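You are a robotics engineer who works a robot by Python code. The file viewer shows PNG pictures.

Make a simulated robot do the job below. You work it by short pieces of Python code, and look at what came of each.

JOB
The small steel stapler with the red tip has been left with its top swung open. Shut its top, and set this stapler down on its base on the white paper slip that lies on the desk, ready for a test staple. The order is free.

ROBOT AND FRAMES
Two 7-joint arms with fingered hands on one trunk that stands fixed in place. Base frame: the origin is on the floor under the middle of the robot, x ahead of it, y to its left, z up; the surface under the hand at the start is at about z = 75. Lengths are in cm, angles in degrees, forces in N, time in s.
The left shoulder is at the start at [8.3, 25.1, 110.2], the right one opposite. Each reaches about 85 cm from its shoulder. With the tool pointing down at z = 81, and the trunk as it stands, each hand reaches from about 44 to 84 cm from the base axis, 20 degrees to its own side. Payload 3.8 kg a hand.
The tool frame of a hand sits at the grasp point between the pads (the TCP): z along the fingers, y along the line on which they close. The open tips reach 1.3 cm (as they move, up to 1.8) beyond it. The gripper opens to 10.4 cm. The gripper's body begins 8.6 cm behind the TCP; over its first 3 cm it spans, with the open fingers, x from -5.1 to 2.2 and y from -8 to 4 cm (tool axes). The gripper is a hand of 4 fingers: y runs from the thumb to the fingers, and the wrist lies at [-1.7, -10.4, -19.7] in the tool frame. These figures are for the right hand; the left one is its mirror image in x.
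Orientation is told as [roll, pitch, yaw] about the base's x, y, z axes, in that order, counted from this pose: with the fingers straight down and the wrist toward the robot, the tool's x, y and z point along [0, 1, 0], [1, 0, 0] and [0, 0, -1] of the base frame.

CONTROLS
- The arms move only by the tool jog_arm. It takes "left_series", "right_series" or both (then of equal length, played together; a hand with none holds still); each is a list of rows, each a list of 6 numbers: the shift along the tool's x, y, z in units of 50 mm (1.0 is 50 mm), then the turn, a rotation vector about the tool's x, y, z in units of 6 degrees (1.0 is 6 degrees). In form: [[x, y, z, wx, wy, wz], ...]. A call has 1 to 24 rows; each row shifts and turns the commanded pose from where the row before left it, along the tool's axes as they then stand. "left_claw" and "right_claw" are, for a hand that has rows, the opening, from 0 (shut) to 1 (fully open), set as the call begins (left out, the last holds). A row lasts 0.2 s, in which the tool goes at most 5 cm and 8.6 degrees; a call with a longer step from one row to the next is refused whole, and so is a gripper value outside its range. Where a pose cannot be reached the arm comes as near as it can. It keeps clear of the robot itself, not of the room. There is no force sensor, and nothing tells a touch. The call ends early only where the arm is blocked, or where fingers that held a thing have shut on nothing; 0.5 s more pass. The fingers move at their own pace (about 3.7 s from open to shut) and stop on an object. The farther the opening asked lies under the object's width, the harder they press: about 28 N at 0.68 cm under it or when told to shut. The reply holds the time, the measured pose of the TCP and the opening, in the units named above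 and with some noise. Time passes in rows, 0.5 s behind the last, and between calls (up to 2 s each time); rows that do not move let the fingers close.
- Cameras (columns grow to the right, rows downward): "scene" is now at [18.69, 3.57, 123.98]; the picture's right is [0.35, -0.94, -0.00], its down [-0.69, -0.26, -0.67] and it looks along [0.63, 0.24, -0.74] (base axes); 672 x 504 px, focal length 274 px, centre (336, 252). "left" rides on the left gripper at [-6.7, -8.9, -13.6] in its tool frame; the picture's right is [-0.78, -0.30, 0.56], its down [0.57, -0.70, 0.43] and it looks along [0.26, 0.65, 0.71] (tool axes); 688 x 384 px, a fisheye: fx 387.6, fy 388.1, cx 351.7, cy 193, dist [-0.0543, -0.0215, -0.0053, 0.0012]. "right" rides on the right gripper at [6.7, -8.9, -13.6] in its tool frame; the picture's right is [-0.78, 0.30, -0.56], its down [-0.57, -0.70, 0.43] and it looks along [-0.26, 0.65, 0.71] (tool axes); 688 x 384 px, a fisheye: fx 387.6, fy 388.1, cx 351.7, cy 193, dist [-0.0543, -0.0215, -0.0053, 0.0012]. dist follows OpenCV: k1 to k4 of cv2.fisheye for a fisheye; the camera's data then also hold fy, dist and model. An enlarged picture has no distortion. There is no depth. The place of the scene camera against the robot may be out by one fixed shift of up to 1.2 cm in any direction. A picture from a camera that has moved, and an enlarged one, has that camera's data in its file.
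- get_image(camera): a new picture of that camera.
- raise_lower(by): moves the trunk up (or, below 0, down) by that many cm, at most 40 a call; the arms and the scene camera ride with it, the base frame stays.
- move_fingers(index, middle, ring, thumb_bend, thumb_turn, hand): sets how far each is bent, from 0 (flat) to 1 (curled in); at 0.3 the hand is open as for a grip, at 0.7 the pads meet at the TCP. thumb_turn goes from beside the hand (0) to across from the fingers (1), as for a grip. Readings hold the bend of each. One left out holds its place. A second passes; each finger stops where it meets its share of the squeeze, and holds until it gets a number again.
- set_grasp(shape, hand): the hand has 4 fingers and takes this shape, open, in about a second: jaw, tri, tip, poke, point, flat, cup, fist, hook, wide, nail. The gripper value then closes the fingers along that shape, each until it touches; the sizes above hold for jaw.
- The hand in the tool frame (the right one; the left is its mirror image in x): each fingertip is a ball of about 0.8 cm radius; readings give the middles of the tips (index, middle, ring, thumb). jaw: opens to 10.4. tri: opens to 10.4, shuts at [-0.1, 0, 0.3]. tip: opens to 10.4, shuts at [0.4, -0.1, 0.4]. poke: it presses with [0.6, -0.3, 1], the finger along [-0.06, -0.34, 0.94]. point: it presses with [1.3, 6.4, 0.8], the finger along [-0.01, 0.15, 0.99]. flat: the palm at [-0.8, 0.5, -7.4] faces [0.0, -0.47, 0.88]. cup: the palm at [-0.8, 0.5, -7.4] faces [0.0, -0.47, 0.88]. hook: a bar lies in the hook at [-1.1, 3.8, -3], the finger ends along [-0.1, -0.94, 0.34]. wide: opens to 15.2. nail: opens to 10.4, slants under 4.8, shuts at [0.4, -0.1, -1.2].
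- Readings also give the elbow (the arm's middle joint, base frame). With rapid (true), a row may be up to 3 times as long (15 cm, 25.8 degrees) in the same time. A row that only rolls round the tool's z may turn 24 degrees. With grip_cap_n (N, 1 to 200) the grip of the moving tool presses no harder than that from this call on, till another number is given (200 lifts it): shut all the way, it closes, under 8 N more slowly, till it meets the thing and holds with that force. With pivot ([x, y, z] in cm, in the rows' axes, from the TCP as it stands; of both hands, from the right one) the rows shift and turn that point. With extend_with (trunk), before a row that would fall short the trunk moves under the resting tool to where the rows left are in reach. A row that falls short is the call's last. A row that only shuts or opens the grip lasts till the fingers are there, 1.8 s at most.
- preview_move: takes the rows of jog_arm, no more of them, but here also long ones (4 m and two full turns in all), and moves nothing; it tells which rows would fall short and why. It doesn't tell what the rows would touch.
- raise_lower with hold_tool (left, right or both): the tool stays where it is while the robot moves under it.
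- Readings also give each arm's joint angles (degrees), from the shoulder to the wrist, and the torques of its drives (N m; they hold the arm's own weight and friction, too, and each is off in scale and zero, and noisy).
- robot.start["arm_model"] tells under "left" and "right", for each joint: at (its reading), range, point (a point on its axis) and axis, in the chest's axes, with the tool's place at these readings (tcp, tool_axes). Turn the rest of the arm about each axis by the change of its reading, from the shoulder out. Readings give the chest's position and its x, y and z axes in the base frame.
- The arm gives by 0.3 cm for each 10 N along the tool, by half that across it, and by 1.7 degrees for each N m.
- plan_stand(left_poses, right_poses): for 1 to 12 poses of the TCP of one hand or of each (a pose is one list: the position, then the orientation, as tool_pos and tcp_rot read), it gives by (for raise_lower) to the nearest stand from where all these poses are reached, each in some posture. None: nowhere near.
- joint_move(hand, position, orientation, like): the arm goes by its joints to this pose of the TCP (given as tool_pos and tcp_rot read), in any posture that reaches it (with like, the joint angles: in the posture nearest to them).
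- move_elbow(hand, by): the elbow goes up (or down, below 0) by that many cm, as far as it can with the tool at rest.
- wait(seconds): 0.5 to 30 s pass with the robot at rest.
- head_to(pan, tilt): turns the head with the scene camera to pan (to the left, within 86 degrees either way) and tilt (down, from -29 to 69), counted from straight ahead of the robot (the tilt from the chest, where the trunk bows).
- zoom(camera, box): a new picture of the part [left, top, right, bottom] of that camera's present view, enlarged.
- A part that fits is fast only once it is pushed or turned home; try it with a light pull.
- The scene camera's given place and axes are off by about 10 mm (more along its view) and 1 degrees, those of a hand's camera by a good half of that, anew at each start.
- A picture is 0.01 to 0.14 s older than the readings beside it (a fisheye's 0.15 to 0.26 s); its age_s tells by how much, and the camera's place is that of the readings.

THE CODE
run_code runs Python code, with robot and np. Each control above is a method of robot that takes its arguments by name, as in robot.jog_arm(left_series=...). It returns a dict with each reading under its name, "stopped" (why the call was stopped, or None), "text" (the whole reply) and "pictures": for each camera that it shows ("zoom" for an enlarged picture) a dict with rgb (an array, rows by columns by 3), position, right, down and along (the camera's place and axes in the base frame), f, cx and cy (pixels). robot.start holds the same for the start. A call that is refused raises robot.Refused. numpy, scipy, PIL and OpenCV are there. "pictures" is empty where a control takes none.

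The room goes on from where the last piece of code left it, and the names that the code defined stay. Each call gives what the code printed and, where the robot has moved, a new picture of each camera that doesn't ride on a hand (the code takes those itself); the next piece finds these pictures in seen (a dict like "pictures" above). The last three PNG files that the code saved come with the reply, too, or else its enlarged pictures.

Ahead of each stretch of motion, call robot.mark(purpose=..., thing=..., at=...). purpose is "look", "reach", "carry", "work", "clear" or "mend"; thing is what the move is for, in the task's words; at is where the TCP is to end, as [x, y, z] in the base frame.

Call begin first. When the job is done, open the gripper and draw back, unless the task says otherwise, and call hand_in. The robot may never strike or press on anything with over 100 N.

Request:
begin()

```text
The code runs in /workdir/runs/start0.
clock: 0.0
left_tool_pos: [44.27, 39.24, 97.18]
left_tcp_rot: [0.0, 0.1, 0.1]
left_gripper_width: 10.38
left_shape: jaw
left_bend: [0.3, 0.3, 0.3, 0.3, 0.98]
left_fingertips: [[-1.2, 5.9, 0.28], [1.07, 6.06, 0.42], [3.49, 6.04, -0.04], [0.01, -6.0, 0.09]]
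left_joint angles: [24.0, 67.2, 14.1, 132.7, 67.6, -96.8, 34.0]
left_joint torques: [7.27, 10.78, 4.76, 0.33, -0.42, 0.53, 0.1]
left_elbow: [13.83, 55.02, 99.53]
right_tool_pos: [61.49, -7.07, 97.4]
right_tcp_rot: [-0.1, 0.0, 0.0]
right_gripper_width: 10.35
right_shape: jaw
right_bend: [0.3, 0.3, 0.3, 0.3, 0.98]
right_fingertips: [[1.21, 5.95, 0.34], [-1.13, 6.0, 0.45], [-3.62, 5.93, 0.03], [-0.08, -6.0, 0.07]]
right_joint angles: [92.6, 22.1, -68.2, 96.1, -130.0, 95.3, -116.0]
right_joint torques: [24.03, -1.06, 7.53, 1.12, -0.67, -0.56, 0.01]
right_elbow: [38.93, -34.71, 107.59]
trunk travel left (down, up): [-25.5, 50.1]
chest position: [6.67, 0.12, 110.44]
chest axes: [[0.9852, 0.0002, -0.1714], [-0.0004, 1.0, -0.001], [0.1714, 0.0011, 0.9852]]
head pan, tilt: [20.7, 47.7]
at 0 s; pictures: scene
```

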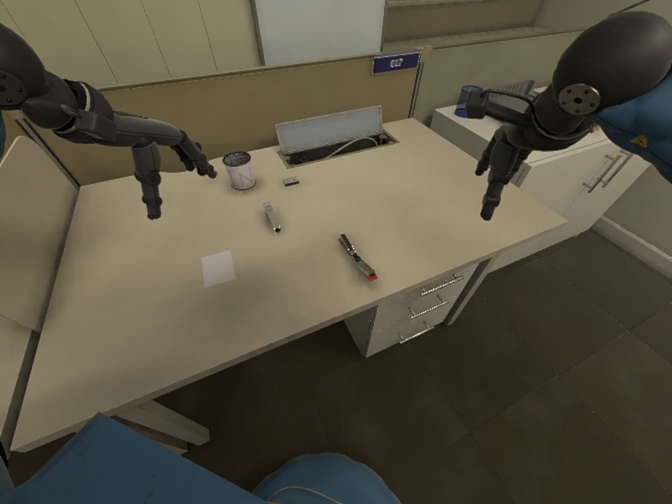

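```python
from PIL import Image
import json
def sv(p,name):
    Image.fromarray(p['rgb']).save(name)
s=robot.start
print(s.keys())
print({k:v for k,v in s['pictures']['scene'].items() if k!='rgb'})
print(s['arm_model'])
z=robot.zoom(camera='scene',box=[315,220,405,290]); z1=z['pictures']['zoom']; sv(z1,'z1.png')
print({k:v for k,v in z1.items() if k!='rgb'}, z1['rgb'].shape)
z=robot.zoom(camera='scene',box=[180,140,400,305]); z2=z['pictures']['zoom']; sv(z2,'z2.png')
z=robot.zoom(camera='scene',box=[235,170,325,240]); z3=z['pictures']['zoom']; sv(z3,'z3.png')
```

```text
dict_keys(['stopped', 'text', 'clock', 'left_tool_pos', 'left_tcp_rot', 'left_gripper_width', 'left_shape', 'left_bend', 'left_fingertips', 'left_joint angles', 'left_joint torques', 'left_elbow', 'right_tool_pos', 'right_tcp_rot', 'right_gripper_width', 'right_shape', 'right_bend', 'right_fingertips', 'right_joint angles', 'right_joint torques', 'right_elbow', 'trunk travel left (down, up)', 'chest position', 'chest axes', 'head pan, tilt', 'pictures', 'arm_model'])
{'position': array([ 18.69,   3.57, 123.98]), 'right': array([ 3.533e-01, -9.355e-01, -4.000e-04]), 'down': array([-0.6947, -0.2621, -0.6698]), 'along': array([ 0.6265,  0.2369, -0.7425]), 'f': 273.9, 'cx': 336.0, 'cy': 252.0, 'age_s': 0.019}
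{'left': {'at': [24.01, 67.16, 14.05, 132.66, 67.61, -96.79, 34.0], 'range': [[-66.0, 170.0], [-23.0, 147.0], [-147.0, 147.0], [2.0, 144.0], [-164.0, 164.0], [-115.0, 115.0], [-172.0, 172.0]], 'point': [[1.57, 18.05, 0.06], [1.56, 24.95, 0.06], [3.1, 33.87, -3.35], [9.04, 54.95, -9.54], [15.5, 51.85, -2.6], [25.12, 40.61, 11.2], [29.14, 40.61, 7.45]], 'axis': [[0.0002, -1.0, -0.001], [0.9119, -0.0003, 0.4104], [-0.1591, -0.922, 0.353], [0.5884, -0.3757, -0.716], [-0.4752, 0.5558, -0.6822], [-0.3807, -0.8288, -0.4101], [-0.7315, -0.0013, 0.6819]], 'slides': [False, False, False, False, False, False, False], 'tcp': [38.82, 38.96, -6.34], 'tool_axes': [[-0.0007, 1.0, 0.0012], [0.9848, 0.0005, 0.1738], [0.1738, 0.0013, -0.9848]]}, 'right': {'at': [92.64, 22.09, -68.18, 96.1, -129.95, 95.26, -115.97], 'range': [[-66.0, 170.0], [-23.0, 147.0], [-147.0, 147.0], [2.0, 144.0], [-164.0, 164.0], [-115.0, 115.0], [-172.0, 172.0]], 'point': [[1.57, -18.28, 0.02], [1.57, -25.18, 0.01], [10.52, -28.82, 0.46], [32.39, -34.76, 2.64], [37.4, -27.07, 6.54], [42.05, -8.96, 14.28], [46.07, -8.95, 10.53]], 'axis': [[0.0002, -1.0, -0.001], [0.0499, 0.001, -0.9988], [0.9255, -0.3759, 0.0458], [-0.1858, -0.3453, 0.9199], [0.2297, 0.895, 0.3824], [-0.613, 0.4382, -0.6574], [0.7317, 0.001, -0.6816]], 'slides': [False, False, False, False, False, False, False], 'tcp': [55.76, -7.25, -3.26], 'tool_axes': [[-0.0005, 1.0, 0.0009], [0.9847, 0.0003, 0.1742], [0.1742, 0.001, -0.9847]]}}
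{'position': array([ 18.69,   3.57, 123.98]), 'right': array([ 3.533e-01, -9.355e-01, -4.000e-04]), 'down': array([-0.6947, -0.2621, -0.6698]), 'along': array([ 0.6265,  0.2369, -0.7425]), 'f': 1972.3, 'cx': 163.2, 'cy': 230.4, 'age_s': 0.019} (504, 672, 3)
at 0 s; pictures: z1.png, z2.png, z3.png
```

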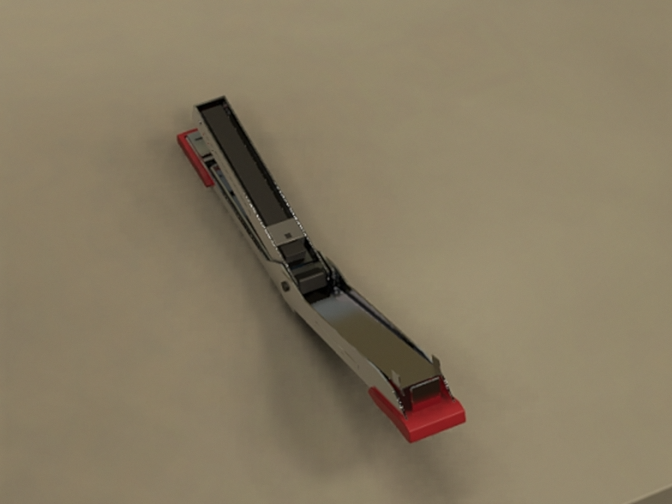

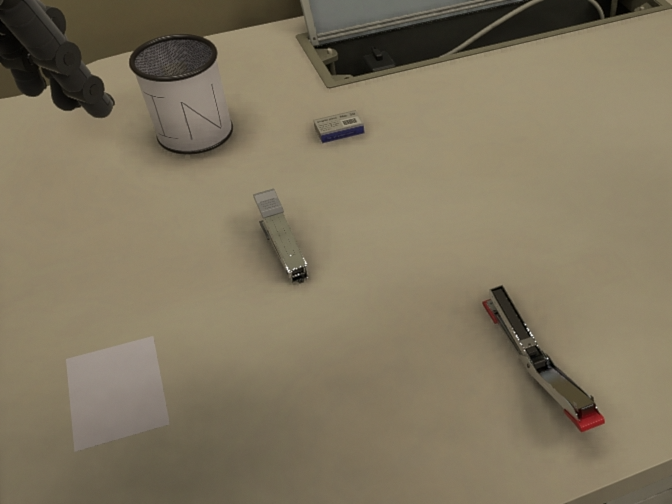

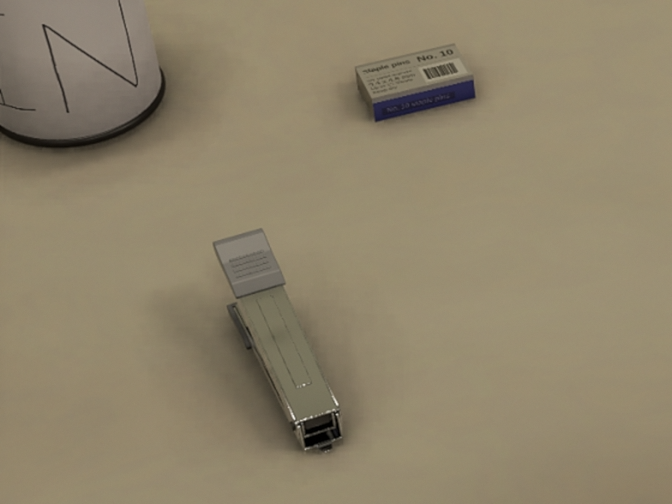

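```python
r=robot.get_image(camera='right'); R0=r['pictures']['right']; sv(R0,'r0.png')
l=robot.get_image(camera='left'); L0=l['pictures']['left']; sv(L0,'l0.png')
def info(p): return {k:(np.round(v,4).tolist() if hasattr(v,'shape') else v) for k,v in p.items() if k!='rgb'}
print(info(R0)); print(info(L0))
def ray(p,u,v):
    d=p['along']+p['right']*(u-p['cx'])/p['f']+p['down']*(v-p['cy'])/p.get('fy',p['f'])
    return np.array(p['position'],float),d/np.linalg.norm(d)
def hit(p,u,v,z=75):
    o,d=ray(p,u,v); return o+d*(z-o[2])/d[2]
for n,uv in dict(baseTip=(180,138),baseRedEnd=(210,187),hingebot=(292,311),pin=(285,286),tipL=(410,440),tipR=(466,420),magL=(193,106),magR=(225,97)).items():
    print(n,hit(z1,*uv).round(2))
for uv in [(67,358),(153,337),(169,424),(75,451)]: print(hit(z2,*uv).round(2))
```

```text
{'position': [52.5, -0.29, 110.85], 'right': [0.2986, -0.7751, 0.5568], 'down': [-0.701, -0.5741, -0.4232], 'along': [0.6477, -0.2639, -0.7147], 'f': 387.6, 'cx': 351.7, 'cy': 193.0, 'fy': 388.1, 'dist': [-0.0543, -0.0215, -0.0053, 0.0012], 'model': 'fisheye', 'age_s': 0.241}
{'position': [35.38, 32.44, 110.89], 'right': [-0.2949, -0.7765, -0.5568], 'down': [-0.7025, 0.5712, -0.4245], 'along': [0.6478, 0.2658, -0.7139], 'f': 387.6, 'cx': 351.7, 'cy': 193.0, 'fy': 388.1, 'dist': [-0.0543, -0.0215, -0.0053, 0.0012], 'model': 'fisheye', 'age_s': 0.186}
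baseTip [64.29 20.18 75.  ]
baseRedEnd [62.45 18.41 75.  ]
hingebot [58.21 14.07 75.  ]
pin [59.14 14.62 75.  ]
tipL [54.62  9.11 75.  ]
tipR [55.96  7.7  75.  ]
magL [65.95 20.31 75.  ]
magR [66.78 19.4  75.  ]
[47.26 48.32 75.  ]
[51.47 43.39 75.  ]
[44.68 37.22 75.  ]
[40.33 42.05 75.  ]
at 0 s; pictures: r0.png, l0.png
```

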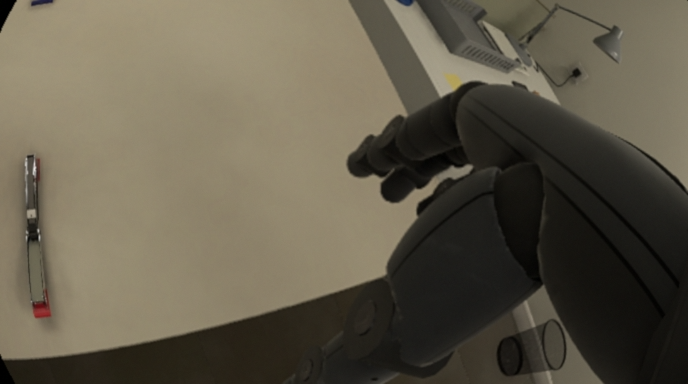

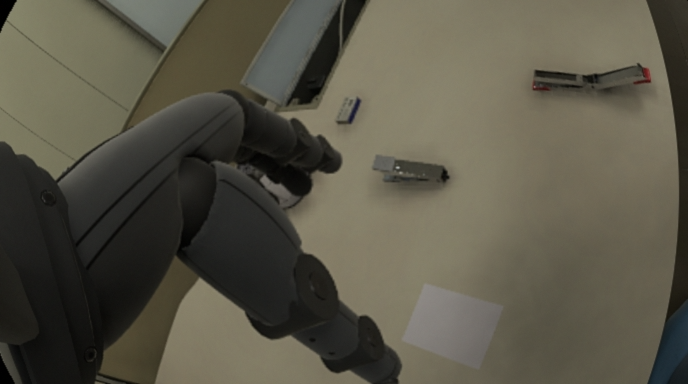

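```python
zl=robot.zoom(camera='left',box=[520,35,670,125])['pictures']['zoom']; sv(zl,'zl.png')
zr=robot.zoom(camera='right',box=[0,140,110,330])['pictures']['zoom']; sv(zr,'zr.png')
zl2=robot.zoom(camera='left',box=[380,265,530,380])['pictures']['zoom']; sv(zl2,'zl2.png')
print(info(zl),zl['rgb'].shape);print(info(zr),zr['rgb'].shape);print(info(zl2))
```

```text
{'position': [35.38, 32.44, 110.89], 'right': [-0.2949, -0.7765, -0.5568], 'down': [-0.7025, 0.5712, -0.4245], 'along': [0.6478, 0.2658, -0.7139], 'f': 761.2, 'cx': -362.7, 'cy': 677.3, 'age_s': 0.186} (688, 688, 3)
{'position': [52.5, -0.29, 110.85], 'right': [0.2986, -0.7751, 0.5568], 'down': [-0.701, -0.5741, -0.4232], 'along': [0.6477, -0.2639, -0.7147], 'f': 690.9, 'cx': 1205.8, 'cy': 188.8, 'age_s': 0.241} (688, 688, 3)
{'position': [35.38, 32.44, 110.89], 'right': [-0.2949, -0.7765, -0.5568], 'down': [-0.7025, 0.5712, -0.4245], 'along': [0.6478, 0.2658, -0.7139], 'f': 1396.1, 'cx': -103.7, 'cy': -202.2, 'age_s': 0.186}
at 0 s; pictures: zl.png, zr.png, zl2.png
```

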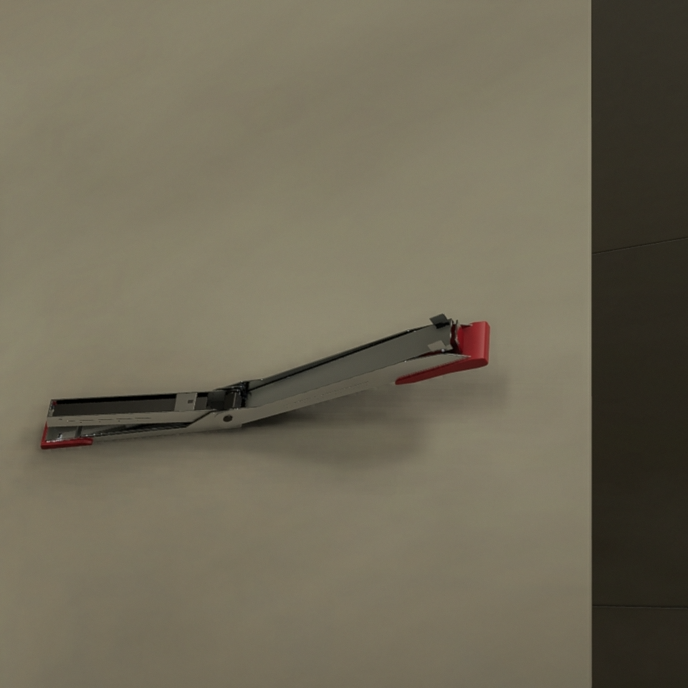

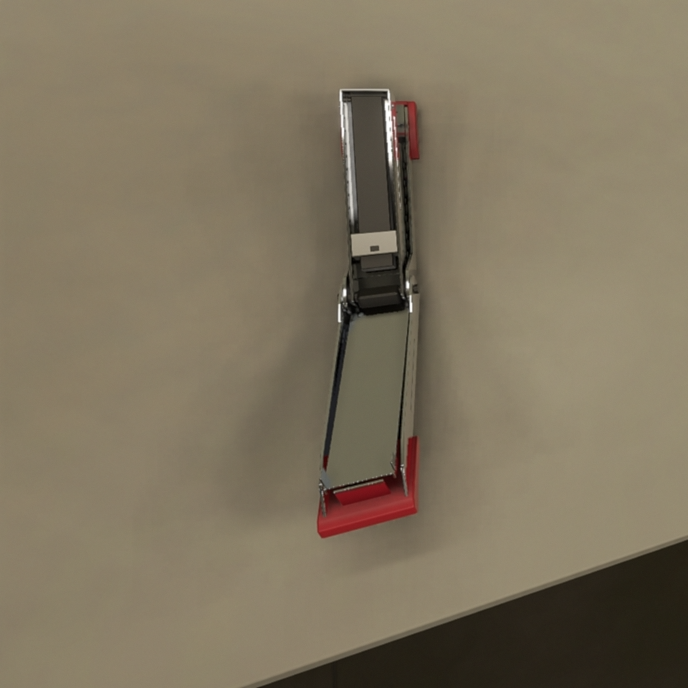

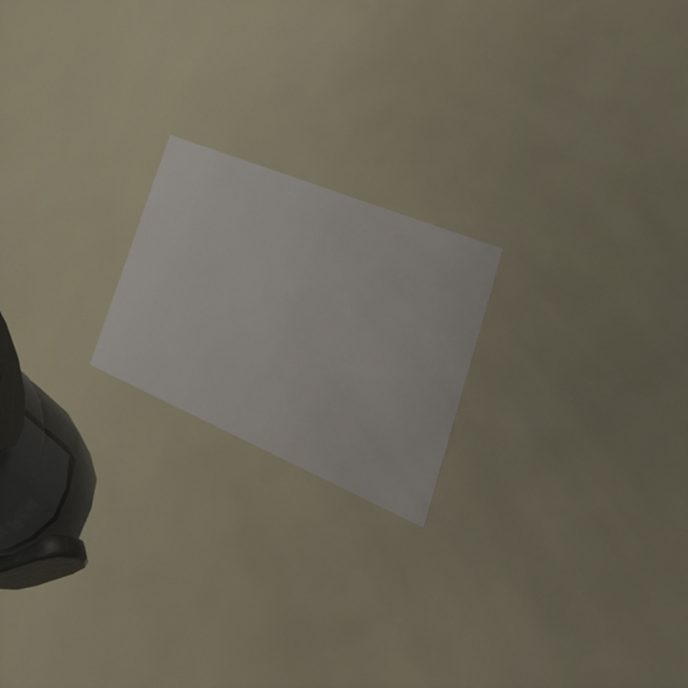

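```python
zla=robot.zoom(camera='left',box=[528,45,598,115])['pictures']['zoom']; sv(zla,'zla.png')
zlb=robot.zoom(camera='left',box=[585,42,655,112])['pictures']['zoom']; sv(zlb,'zlb.png')
zs=robot.zoom(camera='scene',box=[326,230,398,284])['pictures']['zoom']; sv(zs,'zs.png')
print(info(zla));print(info(zlb));print(info(zs))
```

```text
{'position': [35.38, 32.44, 110.89], 'right': [-0.2949, -0.7765, -0.5568], 'down': [-0.7025, 0.5712, -0.4245], 'along': [0.6478, 0.2658, -0.7139], 'f': 2083.8, 'cx': -1054.0, 'cy': 1099.4, 'age_s': 0.186}
{'position': [35.38, 32.44, 110.89], 'right': [-0.2949, -0.7765, -0.5568], 'down': [-0.7025, 0.5712, -0.4245], 'along': [0.6478, 0.2658, -0.7139], 'f': 1399.9, 'cx': -1016.5, 'cy': 943.6, 'age_s': 0.186}
{'position': [18.69, 3.57, 123.98], 'right': [0.3533, -0.9355, -0.0004], 'down': [-0.6947, -0.2621, -0.6698], 'along': [0.6265, 0.2369, -0.7425], 'f': 2556.6, 'cx': 93.3, 'cy': 205.3, 'age_s': 0.019}
at 0 s; pictures: zla.png, zlb.png, zs.png
```

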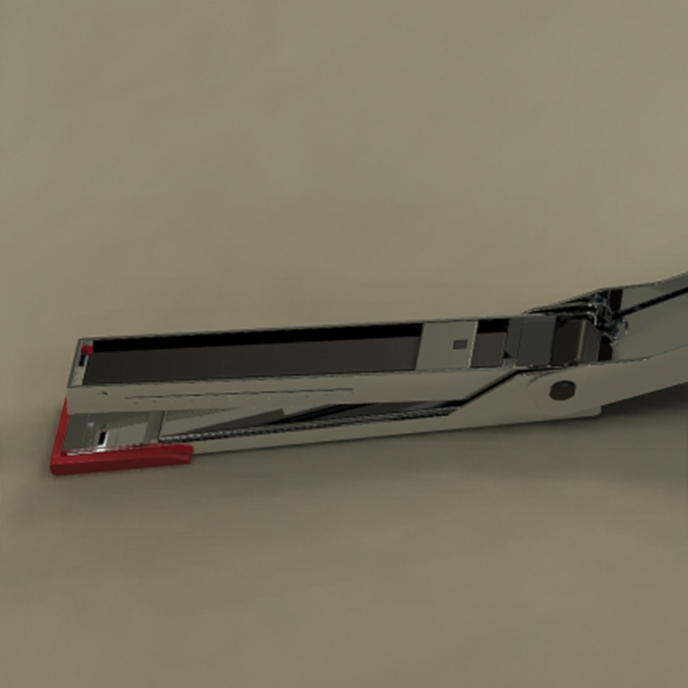

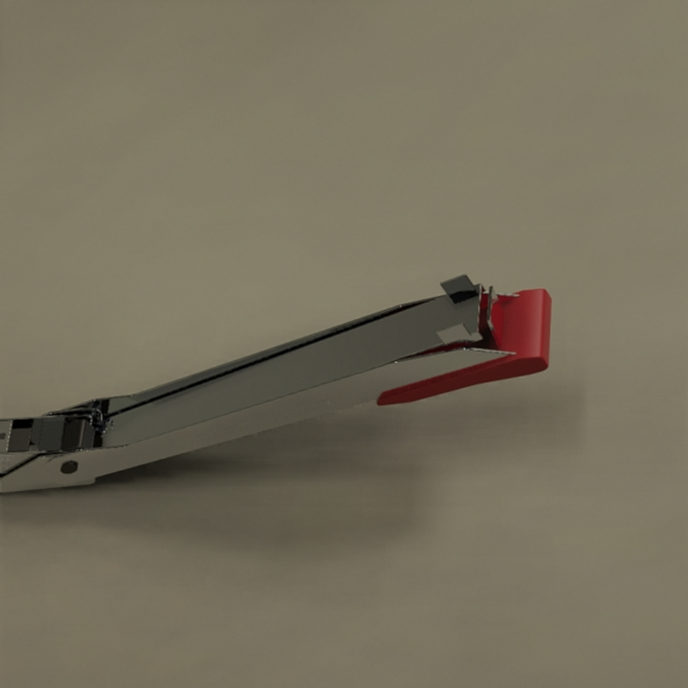

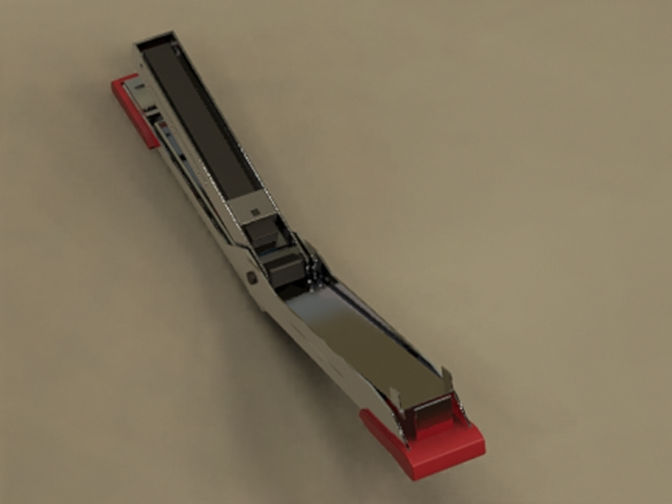

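```python
def tri(obs):
    A=np.zeros((3,3));b=np.zeros(3);rs=[]
    for p,u,v in obs:
        o,d=ray(p,u,v);M=np.eye(3)-np.outer(d,d);A+=M;b+=M@o;rs.append((o,M))
    x=np.linalg.solve(A,b)
    return x,[round(float(np.linalg.norm(M@(x-o))),2) for o,M in rs]
zp=robot.zoom(camera='scene',box=[178,238,262,301])['pictures']['zoom']; sv(zp,'zp.png')
P={'magL':[(zla,68,387),(zr,341,90),(zs,134,45)],
'magR':[(zla,78,339),(zr,388,90),(zs,173,31)],
'hole':[(zla,460,344),(zr,374,248),(zs,255,212)],
'tipL':[(zlb,548,364),(zr,322,537),(zs,414,479)],
'tipR':[(zlb,551,296),(zr,417,513),(zs,485,453)],
}
for n,o in P.items():
    for oo in (o,o[:2]):
        x,e=tri(oo);print(n,x.round(2),e)
for n,o in {'pinL':[(zla,562,390),(zs,251,278)],'baseFL':[(zla,51,470),(zs,111,86)],'baseRL':[(zla,601,413),(zs,262,311)],'redEnd':[(zlb,378,402),(zs,360,413)],
  'p1':[(zl2,90,364),(z2,67,358)],'p2':[(zl2,170,135),(z2,153,337)],'p3':[(zl2,502,249),(z2,169,424)],'p4':[(zl2,423,526),(z2,75,451)]}.items():
    x,e=tri(o);print(n,x.round(2),e, hit(*o[0]).round(2))
zra=robot.zoom(camera='right',box=[0,148,90,238])['pictures']['zoom']; sv(zra,'zra.png')
zrb=robot.zoom(camera='right',box=[0,230,95,325])['pictures']['zoom']; sv(zrb,'zrb.png')
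```

```text
magL [62.16 19.11 78.44] [0.54, 0.74, 0.34]
magL [62.1 19.2 78.2] [0.62, 0.62]
magR [62.95 18.35 78.44] [0.55, 0.76, 0.37]
magR [62.88 18.45 78.18] [0.63, 0.63]
hole [58.55 14.64 77.69] [0.65, 0.81, 0.3]
hole [58.48 14.71 77.46] [0.71, 0.71]
tipL [51.58  8.72 78.79] [0.83, 0.91, 0.19]
tipL [51.52  8.77 78.65] [0.86, 0.86]
tipR [52.84  7.46 78.73] [0.83, 0.92, 0.19]
tipR [52.78  7.49 78.58] [0.87, 0.87]
pinL [57.89 14.26 76.56] [0.05, 0.05] [58.98 13.41 75.  ]
baseFL [63.13 19.88 76.17] [0.01, 0.01] [64.05 19.46 75.  ]
baseRL [57.6  13.85 75.8 ] [0.04, 0.04] [58.16 13.4  75.  ]
redEnd [54.21 10.45 77.48] [0.09, 0.09] [55.72  8.76 75.  ]
p1 [46.32 46.21 77.18] [0.35, 0.35] [47.38 46.96 75.  ]
p2 [50.46 41.73 77.  ] [0.3, 0.3] [51.68 42.19 75.  ]
p3 [44.28 36.16 76.41] [0.35, 0.35] [45.   36.17 75.  ]
p4 [40.13 40.81 76.33] [0.43, 0.43] [40.71 40.93 75.  ]
at 0 s; pictures: zp.png, zra.png, zrb.png
```

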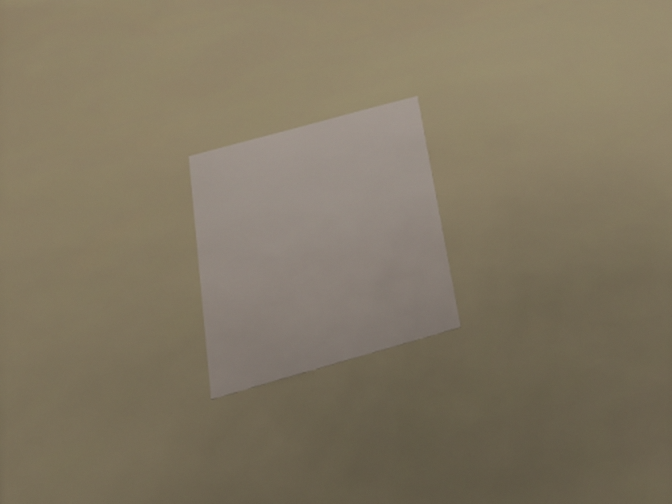

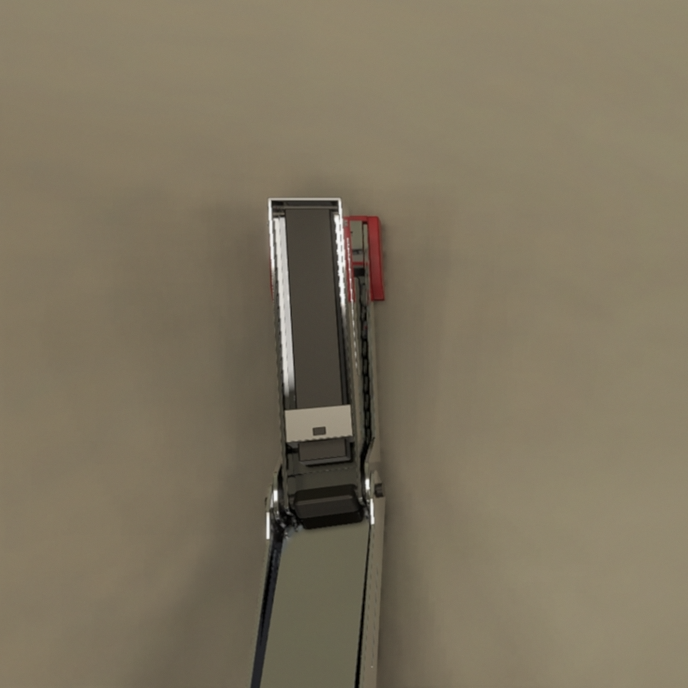

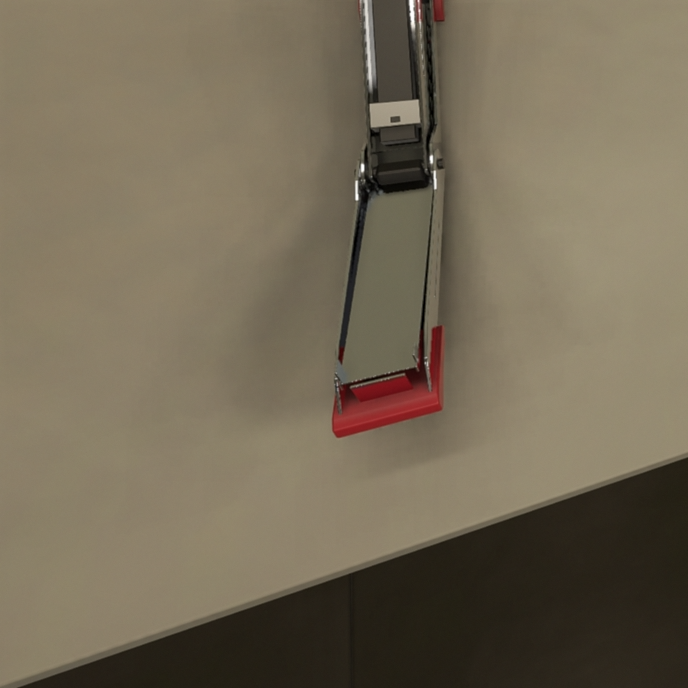

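```python
from scipy.spatial.transform import Rotation as Rot
from PIL import ImageDraw
import cv2
R00=np.array([[0,1,0],[1,0,0],[0,0,-1.]]).T
def Rm(rpy): return Rot.from_euler('xyz',rpy,degrees=True).as_matrix()@R00
def rpy(R): return Rot.from_matrix(R@R00.T).as_euler('xyz',degrees=True)
def tips(rd,h): return np.array(rd[h+'_tool_pos'])+np.array(rd[h+'_fingertips'])@Rm(rd[h+'_tcp_rot']).T
def proj(p,X):
    d=np.array(X)-p['position']; x,y,z=d@p['right'],d@p['down'],d@p['along']
    if p.get('model')=='fisheye':
        r=np.hypot(x,y);th=np.arctan2(r,z);k=p['dist'];td=th*(1+k[0]*th**2+k[1]*th**4+k[2]*th**6+k[3]*th**8)
        return np.array([p['cx']+p['f']*td*x/r,p['cy']+p['fy']*td*y/r])
    return np.array([p['cx']+p['f']*x/z,p['cy']+p['f']*y/z])
def ball(p,X,r=0.8):
    d=np.array(X)-p['position'];d/=np.linalg.norm(d);a=np.cross(d,[0.3,0.2,1]);a/=np.linalg.norm(a);b=np.cross(d,a)
    return [tuple(proj(p,X+r*(a*np.cos(t)+b*np.sin(t)))) for t in np.linspace(0,2*np.pi,40)]
def over(p,Xs,name,gain=1.8,r=0.8):
    im=Image.fromarray(np.clip(p['rgb']*gain,0,255).astype('uint8'));d=ImageDraw.Draw(im)
    for X in Xs:
        d.line(ball(p,X,r),fill=(0,255,0));print(name,proj(p,X).round(1))
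    im.save(name)
sl=robot.zoom(camera='scene',box=[125,145,229,223])['pictures']['zoom']
sr=robot.zoom(camera='scene',box=[445,150,541,222])['pictures']['zoom']
over(sl,tips(s,'left'),'a.png');over(sr,tips(s,'right'),'b.png')
fl=robot.zoom(camera='left',box=[260,115,350,205])['pictures']['zoom']
fr=robot.zoom(camera='right',box=[340,125,440,225])['pictures']['zoom']
over(fl,tips(s,'left')[:3],'c1.png');over(fr,tips(s,'right')[:3],'c2.png')
im=Image.new('RGB',(1376,688));im.paste(Image.open('c1.png'),(0,0));im.paste(Image.open('c2.png'),(688,0))
import os;os.remove('c1.png');os.remove('c2.png');im.save('c.png')
```

```text
a.png [584.6 220.8]
a.png [521.3 205.9]
a.png [442.9 174.5]
a.png [212.8 476.1]
b.png [271.5 183.5]
b.png [369.5 204.6]
b.png [486.6 211.3]
b.png [333.2 480.6]
c1.png [552.5 420. ]
c1.png [353.5 571.9]
c1.png [111.4 711.2]
c2.png [215. 292.]
c2.png [419.6 457.7]
c2.png [664.6 609.1]
at 0 s; pictures: a.png, b.png, c.png
```

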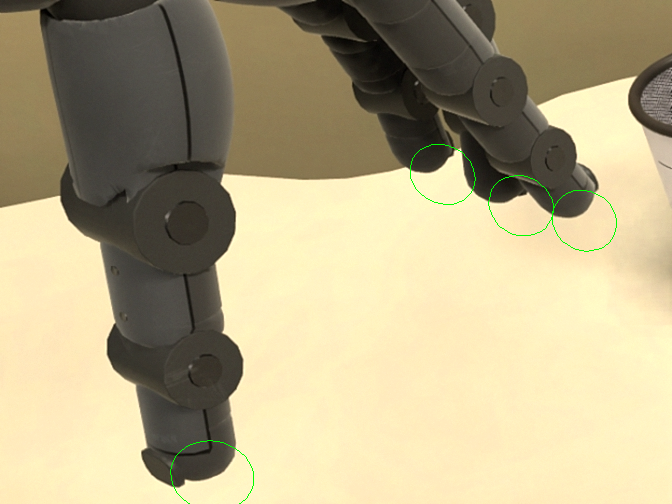

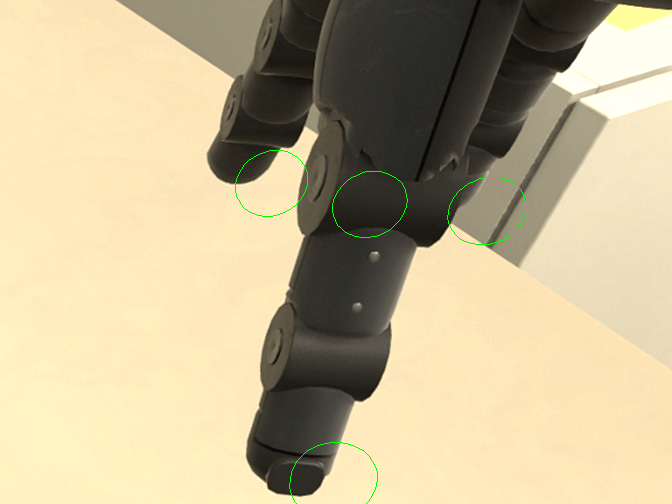

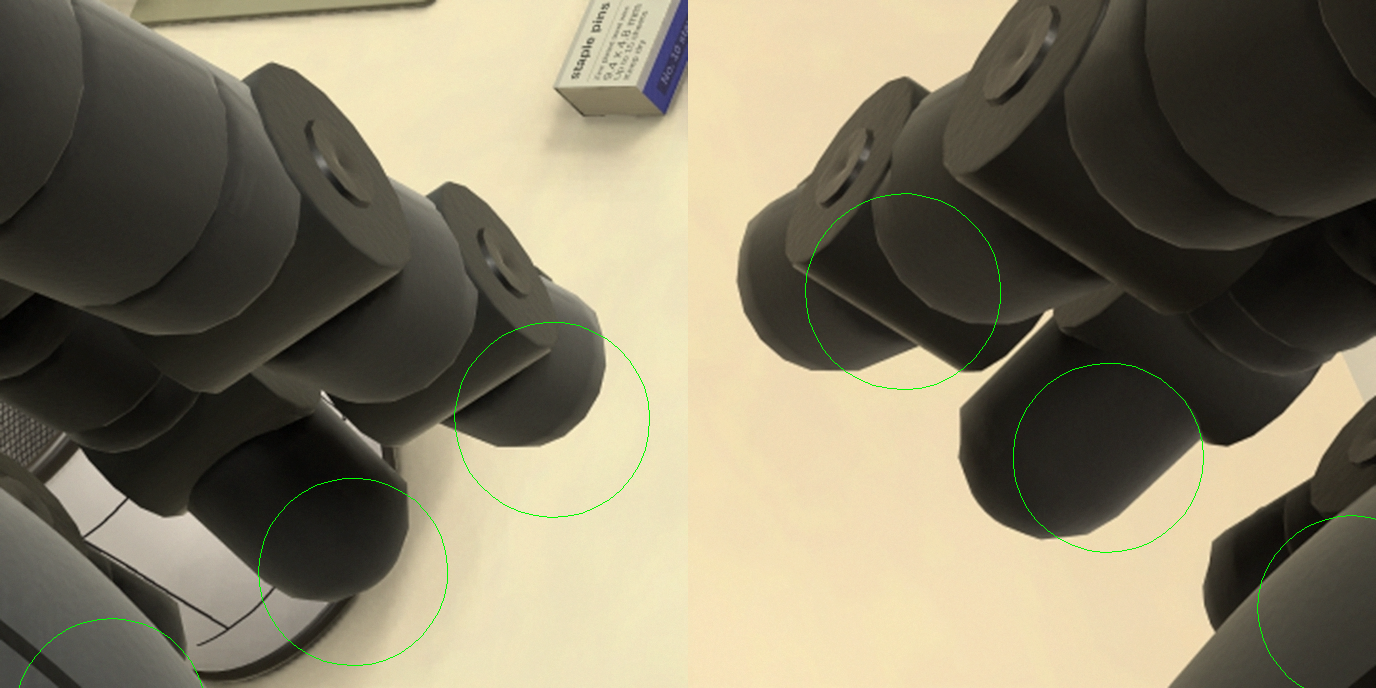

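```python
br=robot.zoom(camera='right',box=[10,0,90,80])['pictures']['zoom']
bl=robot.zoom(camera='left',box=[325,85,460,220])['pictures']['zoom']
bs=robot.zoom(camera='scene',box=[400,70,600,270])['pictures']['zoom']
br2=robot.zoom(camera='right',box=[330,0,560,150])['pictures']['zoom']
def side(ps,name,gain=1.3):
    W=sum(p['rgb'].shape[1] for p in ps);H=max(p['rgb'].shape[0] for p in ps)
    im=Image.new('RGB',(W,H));x=0
    for p in ps:
        im.paste(Image.fromarray(np.clip(p['rgb']*gain,0,255).astype('uint8')),(x,0));x+=p['rgb'].shape[1]
    im.save(name)
side([br,bl],'a.png');side([br2,bs],'b.png')
```

```text
at 0 s; pictures: a.png, b.png
```

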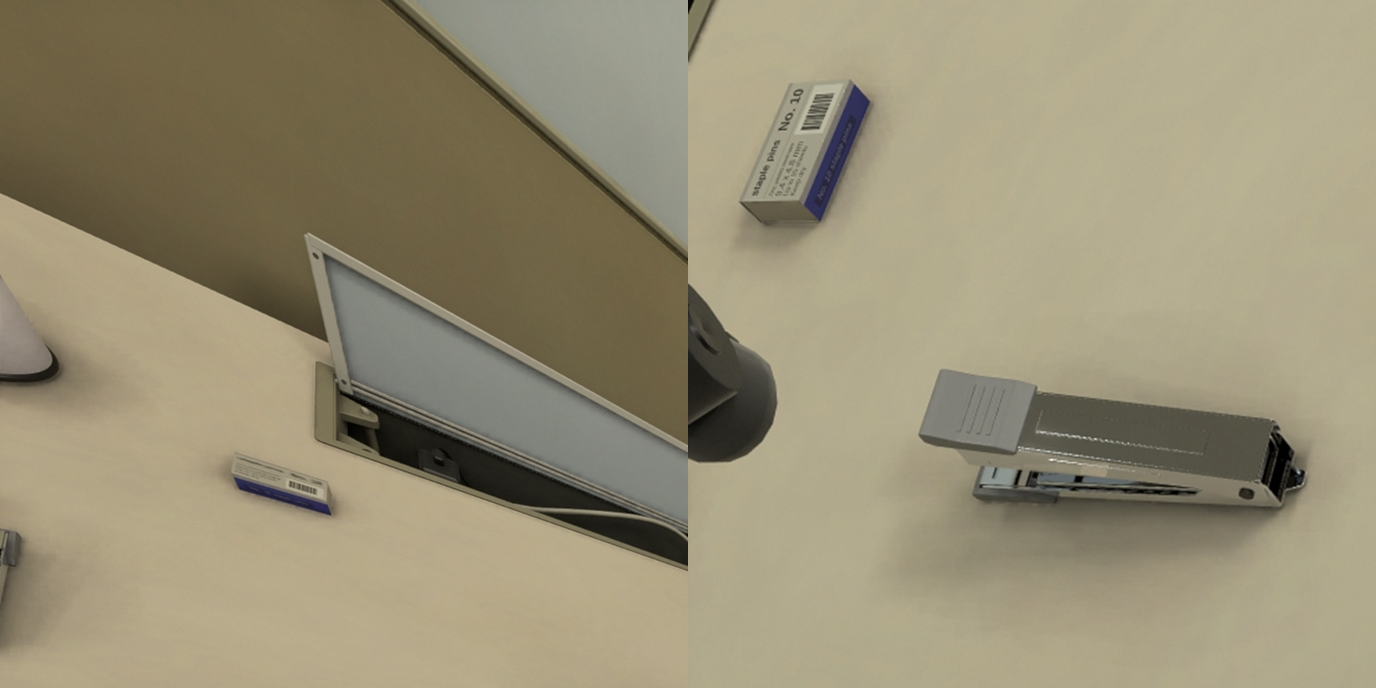

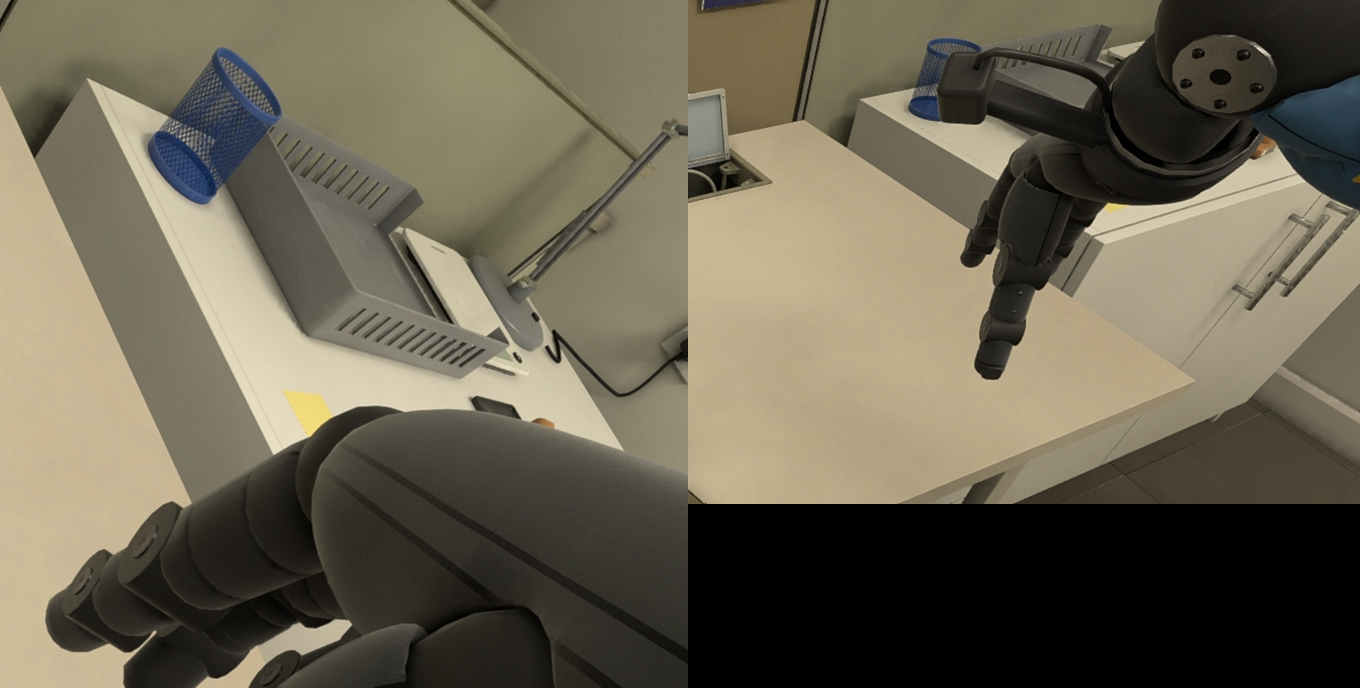

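```python
from scipy.optimize import least_squares
for p in (z1,z2,z3,zs,zp,sl,sr,bs,s['pictures']['scene']): p['cam']='scene'
for p in (zl,zla,zlb,zl2,fl,bl,L0): p['cam']='left'
for p in (zr,zra,zrb,fr,br,br2,R0): p['cam']='right'
CAL={c:np.zeros(6) for c in ('scene','left','right')}
def cor(p,cal=None):
    c=(cal or CAL)[p['cam']];A=np.array([p['right'],p['down'],p['along']]).T
    B=A@Rot.from_rotvec(c[3:],degrees=True).as_matrix()
    q=dict(p);q['position']=p['position']+A@c[:3];q['right'],q['down'],q['along']=B.T;return q
TL,TR=tips(s,'left'),tips(s,'right')
KN=[(sl,566,190,TL[0]),(sl,492,174,TL[1]),(sl,421,144,TL[2]),(sl,197,445,TL[3]),(sr,238,152,TR[0]),(sr,285,447,TR[3]),
(fl,521,362,TL[0]),(fl,324,516,TL[1]),(fr,136,286,TR[0]),(fr,358,455,TR[1])]
PT={'magL':[(zla,68,387),(zra,269,199),(zs,134,45)],
'magR':[(zla,78,339),(zra,341,199),(zs,173,31)],
'hole':[(zla,460,344),(zra,319,431),(zs,255,212)],
'tipL':[(zlb,548,364),(zrb,338,437),(zs,414,479)],
'tipR':[(zlb,551,296),(zrb,441,409),(zs,485,453)],
'pinL':[(zla,562,390),(zs,251,278)],'baseFL':[(zla,51,470),(zs,111,86)],'baseRL':[(zla,601,413),(zs,262,311)],'redEnd':[(zlb,378,402),(zs,360,413)],
'p1':[(zl2,90,364),(zp,189,156)],'p2':[(zl2,170,135),(zp,417,96)],'p3':[(zl2,502,249),(zp,460,326)],'p4':[(zl2,423,526),(zp,211,399)],
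'boxBL':[(bl,132,221),(z3,376,121),(br,239,489)],'boxBR':[(bl,183,102),(z3,475,97),(br,331,515)],
'boxTL':[(bl,114,202),(z3,372,103),(br,233,476)],'boxTR':[(bl,166,83),(z3,474,79),(br,327,503)],
'cab':[(br2,88,78),(bs,172,99)],
'gL':[(bl,231,434),(z3,213,242)],'gR':[(bl,252,370),(z3,263,229)],
}
ONDESK=['p1','p2','p3','p4','boxBL','boxBR']
def BA(verbose=True):
    global CAL,X,ZD
    names=list(PT);x0=np.r_[np.zeros(18),75,np.concatenate([tri(PT[n])[0] for n in names])]
    def rr(p,u,v,Xw,cal):
        o,d=ray(cor(p,cal),u,v);w=Xw-o;return np.cross(d,w),np.linalg.norm(w)
    def f(x):
        cal={'scene':x[:6],'left':x[6:12],'right':x[12:18]};r=[]
        r+=list(x[:6]/np.array([.8,.8,1,.7,.7,.7]));r+=list(x[6:18]/np.array([.35,.35,.5,.45,.45,.45]*2));r.append((x[18]-75)/0.7)
        for p,u,v,Xw in KN: r+=list(rr(p,u,v,Xw,cal)[0]/0.15)
        for i,n in enumerate(names):
            Xw=x[19+3*i:22+3*i]
            for p,u,v in PT[n]:
                e,D=rr(p,u,v,Xw,cal);r+=list(e/(0.03+D*0.001))
            if n in ONDESK: r.append((Xw[2]-x[18])/0.03)
        return np.array(r)
    o=least_squares(f,x0);x=o.x;sd=np.sqrt(np.diag(np.linalg.inv(o.jac.T@o.jac)))
    CAL={'scene':x[:6],'left':x[6:12],'right':x[12:18]};ZD=x[18];X={n:x[19+3*i:22+3*i] for i,n in enumerate(names)}
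    print('cost',o.cost,'desk',ZD.round(2),sd[18].round(2),{k:v.round(2) for k,v in CAL.items()})
    if verbose:
        for i,n in enumerate(names): print(n,X[n].round(2),sd[19+3*i:22+3*i].round(2))
BA()
print([hit(cor(zl),591,v,ZD).round(1) for v in (0,680)])
```

```text
cost 11.62536573279265 desk 74.98 0.31 {'scene': array([ 0.41,  0.19, -0.4 , -0.8 ,  0.28,  0.02]), 'left': array([ 0.25,  0.5 , -1.18, -0.06,  0.25,  0.11]), 'right': array([ 0.43, -0.04,  0.9 , -0.13,  0.6 ,  0.15])}
magL [62.79 18.36 77.02] [0.29 0.11 0.3 ]
magR [63.62 17.57 77.  ] [0.29 0.11 0.3 ]
hole [58.98 13.75 76.32] [0.26 0.1  0.31]
tipL [51.71  7.72 77.59] [0.23 0.1  0.31]
tipR [52.99  6.44 77.58] [0.23 0.1  0.31]
pinL [57.34 13.28 75.83] [0.28 0.11 0.34]
baseFL [62.93 19.   75.09] [0.32 0.12 0.35]
baseRL [57.02 12.86 75.07] [0.28 0.11 0.35]
redEnd [53.46  9.45 77.  ] [0.25 0.11 0.33]
p1 [46.22 46.83 74.98] [0.22 0.25 0.31]
p2 [50.56 41.99 74.98] [0.24 0.22 0.31]
p3 [43.8  35.91 74.98] [0.19 0.18 0.31]
p4 [39.46 40.75 74.98] [0.18 0.21 0.31]
boxBL [77.95 41.36 74.98] [0.43 0.25 0.31]
boxBR [80.97 38.2  74.98] [0.45 0.23 0.31]
boxTL [77.95 41.34 75.94] [0.45 0.26 0.33]
boxTR [81.   38.2  75.91] [0.46 0.24 0.33]
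cab [149.42   6.39  76.16] [7.75 0.53 2.78]
gL [64.96 40.67 78.59] [0.4  0.23 0.38]
gR [66.46 39.5  78.4 ] [0.4  0.23 0.38]
[array([ 65.7, -10.7,  75. ]), array([41.1, 14. , 75. ])]
at 0 s; pictures: none, as the robot has not moved
```

```python
def rect(p,o,a,b,ur,vr,sc=60,gain=1.5):
    q=cor(p);us=np.arange(ur[0],ur[1],1/sc);vs=np.arange(vr[1],vr[0],-1/sc)
    W=np.array(o)+us[None,:,None]*a+vs[:,None,None]*b-q['position']
    z=W@q['along'];mx=q['cx']+q['f']*(W@q['right'])/z;my=q['cy']+q['f']*(W@q['down'])/z
    im=Image.fromarray(np.clip(cv2.remap(p['rgb'],mx.astype('f4'),my.astype('f4'),cv2.INTER_CUBIC)*gain,0,255).astype('uint8'));d=ImageDraw.Draw(im)
    for u in range(int(np.ceil(ur[0])),int(ur[1])+1):
        d.text(((u-ur[0])*sc+2,2),str(u),fill=(0,0,255))
        for v in range(int(np.ceil(vr[0])),int(vr[1])+1):
            x,y=(u-ur[0])*sc,(vr[1]-v)*sc;d.line([x-3,y,x+3,y],fill=(0,255,255));d.line([x,y-3,x,y+3],fill=(0,255,255))
    for v in range(int(np.ceil(vr[0])),int(vr[1])+1): d.text((2,(vr[1]-v)*sc),str(v),fill=(0,0,255))
    return im
UP=np.array([0,0,1.])
def hd(a): a=np.radians(a);return np.array([np.cos(a),np.sin(a),0]),np.array([-np.sin(a),np.cos(a),0])
h,lf=hd(45.2);H0=np.array([57.95,12.68,75.0])
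rect(zl,H0+0.85*lf,h,UP,(-9.5,9.5),(-1,5)).save('a.png')
g1=hit(cor(bl),286,499,75);g2=hit(cor(bl),593,506,75);gh=(g1-g2);print(g1,g2,np.linalg.norm(gh));gh/=np.linalg.norm(gh)
rect(bl,g2+0.55*gh,gh,UP,(-2,10),(-1,5),80).save('b.png')
print(robot.preview_move.__doc__, [m for m in dir(robot) if not m.startswith('_')])
```

```text
[65.30243497 41.05911386 75.        ] [59.63491022 34.65863695 75.        ] 8.54909009301261
None ['Refused', 'start']
at 0 s; pictures: a.png, b.png
```

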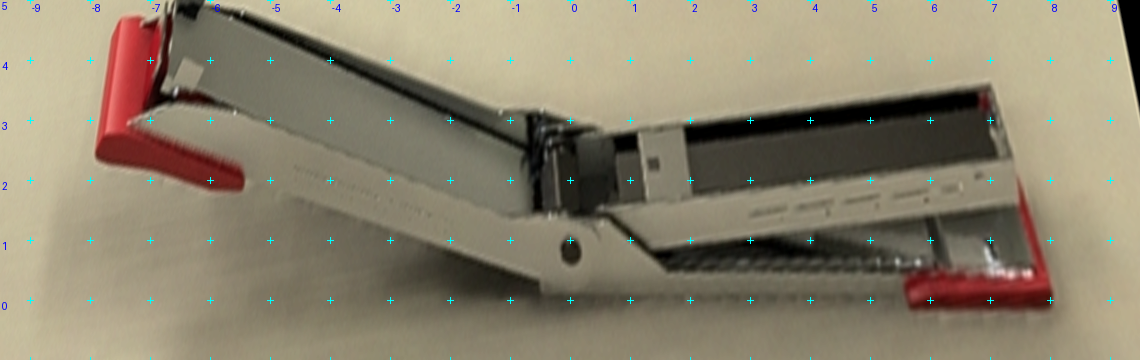

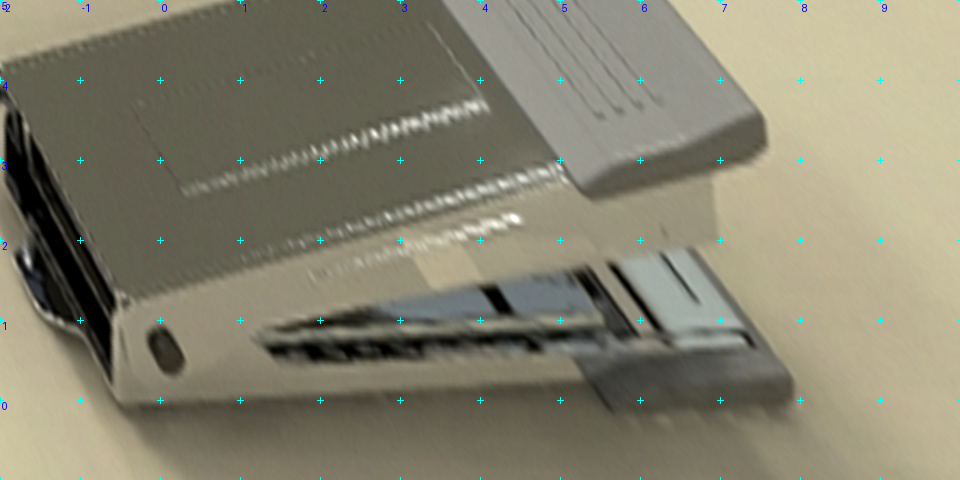

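```python
from scipy.spatial.transform import Slerp
CMD={k:(np.array(s[k+'_tool_pos'],float),Rm(s[k+'_tcp_rot'])) for k in ('left','right')}
def rows(start,poses):
    p,R=start;out=[]
    for q,S in poses:
        out.append([float(x) for x in np.r_[R.T@(q-p)/5,Rot.from_matrix(R.T@S).as_rotvec(degrees=True)/6]]);p,R=q,S
    return out
def ease(t): return 0.5-0.5*np.cos(np.pi*t)
def bez(P,t):
    P=[np.array(p,float) for p in P]
    while len(P)>1: P=[a*(1-t)+b*t for a,b in zip(P,P[1:])]
    return P[0]
def path(start,end,n,via=()):
    sl_=Slerp([0,1],Rot.from_matrix([start[1],end[1]]))
    return [(bez([start[0],*via,end[0]],ease(i/n)),sl_(min(1,ease(i/n))).as_matrix()) for i in range(1,n+1)]
def show(r,k):
    print(r['clock'],r['stopped'],k,r[k+'_tool_pos'],r[k+'_tcp_rot'],'cmd',CMD[k][0].round(2),rpy(CMD[k][1]).round(1),'w',r[k+'_gripper_width'])
    print(' tips',r[k+'_fingertips'],'bend',r[k+'_bend']);print(' q',r[k+'_joint angles'],'tq',r[k+'_joint torques'],'elbow',r[k+'_elbow'])
def go(left=None,right=None,**kw):
    global last
    a={}
    for k,ps in (('left',left),('right',right)):
        if ps: a[k+'_series']=rows(CMD[k],ps)
    last=robot.jog_arm(**a,**kw)
    for k,ps in (('left',left),('right',right)):
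        if ps: CMD[k]=ps[-1];show(last,k)
    return last
def W(u,v,w=0): return H0+u*h+v*UP+w*lf
def loc(X): d=np.array(X)-H0;return np.array([d@h,d@UP,d@lf]).T
RS=Rm([0,0,45.2]);tipT=np.array([-1.1,10.5,-1.9])
pre=(W(-10.5,2.5)-RS@tipT,RS)
ps=path(CMD['right'],pre,12)+[(W(*uv)-RS@tipT,RS) for uv in [(-7.3,1.1),(-5,6),(0,7.5),(4,6.5),(6,3)]]
print(robot.preview_move(right_series=rows(CMD['right'],ps))['text'])
RL=Rm([0,0,-44.8])
ps=path(CMD['left'],(W(2.5,8),RL),10)+[(W(2.5,1.6),RL),(W(2.5,8),RL),(np.array([44,40.5,83]),Rm([0,0,-48])),(np.array([44,40.5,76.6]),Rm([0,0,-48]))]
print(robot.preview_move(left_series=rows(CMD['left'],ps))['text'])
```

```text
every row is in reach
right fingertips at the last pose, as now bent (base frame): [[57.1, 15.3, 75.9], [58.9, 13.7, 75.8], [60.5, 11.9, 76.2], [49.6, 6.0, 76.1]]
every row is in reach
left fingertips at the last pose, as now bent (base frame): [[46.9, 35.2, 76.5], [48.7, 36.6, 76.4], [50.5, 38.2, 76.8], [39.9, 44.8, 76.7]]
at 0 s; pictures: scene
```

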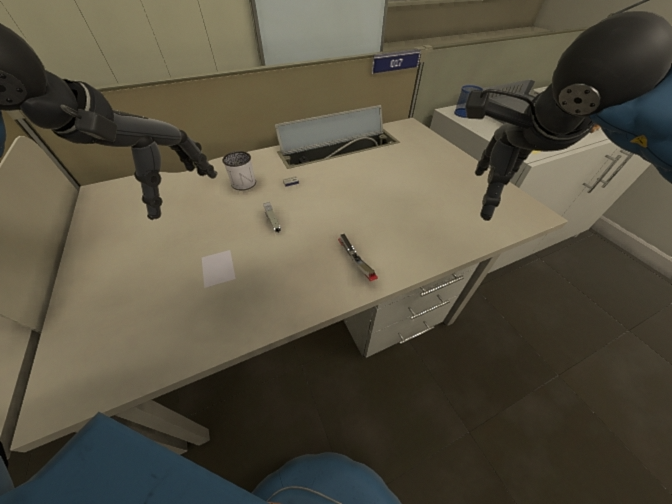

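```python
robot.mark(purpose='reach',thing='top of the steel stapler with the red tip',at=[float(x) for x in pre[0].round(1)])
r=robot.set_grasp(shape='flat',hand='right');show(r,'right')
tipT=np.array(r['right_fingertips'][1]);print(tipT)
assert tipT[1]>9.5 and max(t[2] for t in r['right_fingertips'])<tipT[2]+0.8
pre=(W(-10.8,3.0)-RS@tipT,RS)
r1=go(right=path(CMD['right'],pre,13,via=[pre[0]+np.array([0,-2,9.])]))
print(loc(tips(r1,'right')).round(2))
def pic(cam,box=None):
    p=robot.zoom(camera=cam,box=[int(b) for b in box])['pictures']['zoom'] if box is not None else robot.get_image(camera=cam)['pictures'][cam]
    p['cam']=cam;return p
R1=pic('right');L1=pic('left');over(cor(R1),tips(r1,'right'),'a.png',1.3);over(cor(L1),tips(r1,'right'),'b.png',1.3)
```

```text
0.9 None right [61.49, -7.1, 97.43] [-0.1, 0.0, 0.0] cmd [61.49 -7.07 97.4 ] [-0.1  0.   0. ] w 0.0
 tips [[1.56, 9.34, -2.02], [-1.16, 10.31, -1.74], [-3.8, 9.36, -1.98], [4.74, 5.11, -4.43]] bend [0.02, 0.02, 0.03, 0.32, 0.05]
 q [92.7, 22.0, -68.2, 96.0, -129.9, 95.3, -116.0] tq [24.09, -0.61, 7.55, 1.41, -0.8, -0.65, 0.07] elbow [38.92, -34.72, 107.61]
[-1.16 10.31 -1.74]
4.5 None right [42.19, -1.54, 76.48] [-0.1, 0.1, 45.1] cmd [42.25 -1.48 76.26] [ 0.   0.  45.2] w 0.0
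 tips [[1.53, 9.13, -1.88], [-1.08, 10.56, -1.9], [-3.79, 9.81, -2.44], [4.09, 5.62, -4.69]] bend [0.02, 0.0, 0.0, 0.7, 0.0]
 q [70.2, 32.7, -87.4, 124.7, -145.9, 67.7, -129.4] tq [17.94, -0.47, 7.08, 3.76, -0.42, -0.88, -0.02] elbow [33.24, -39.86, 96.2]
[[-12.06   3.34   2.68]
 [-10.63   3.36   0.07]
 [-11.39   3.91  -2.64]
 [-15.56   6.15   5.25]]
a.png [394.9 102.9]
a.png [433. 118.]
a.png [469.7 149.6]
a.png [374.2  71.6]
b.png [682.1  93.7]
b.png [669.  74.]
b.png [669.8  54.4]
b.png [711.  100.6]
at 5 s; pictures: scene, a.png, b.png
```

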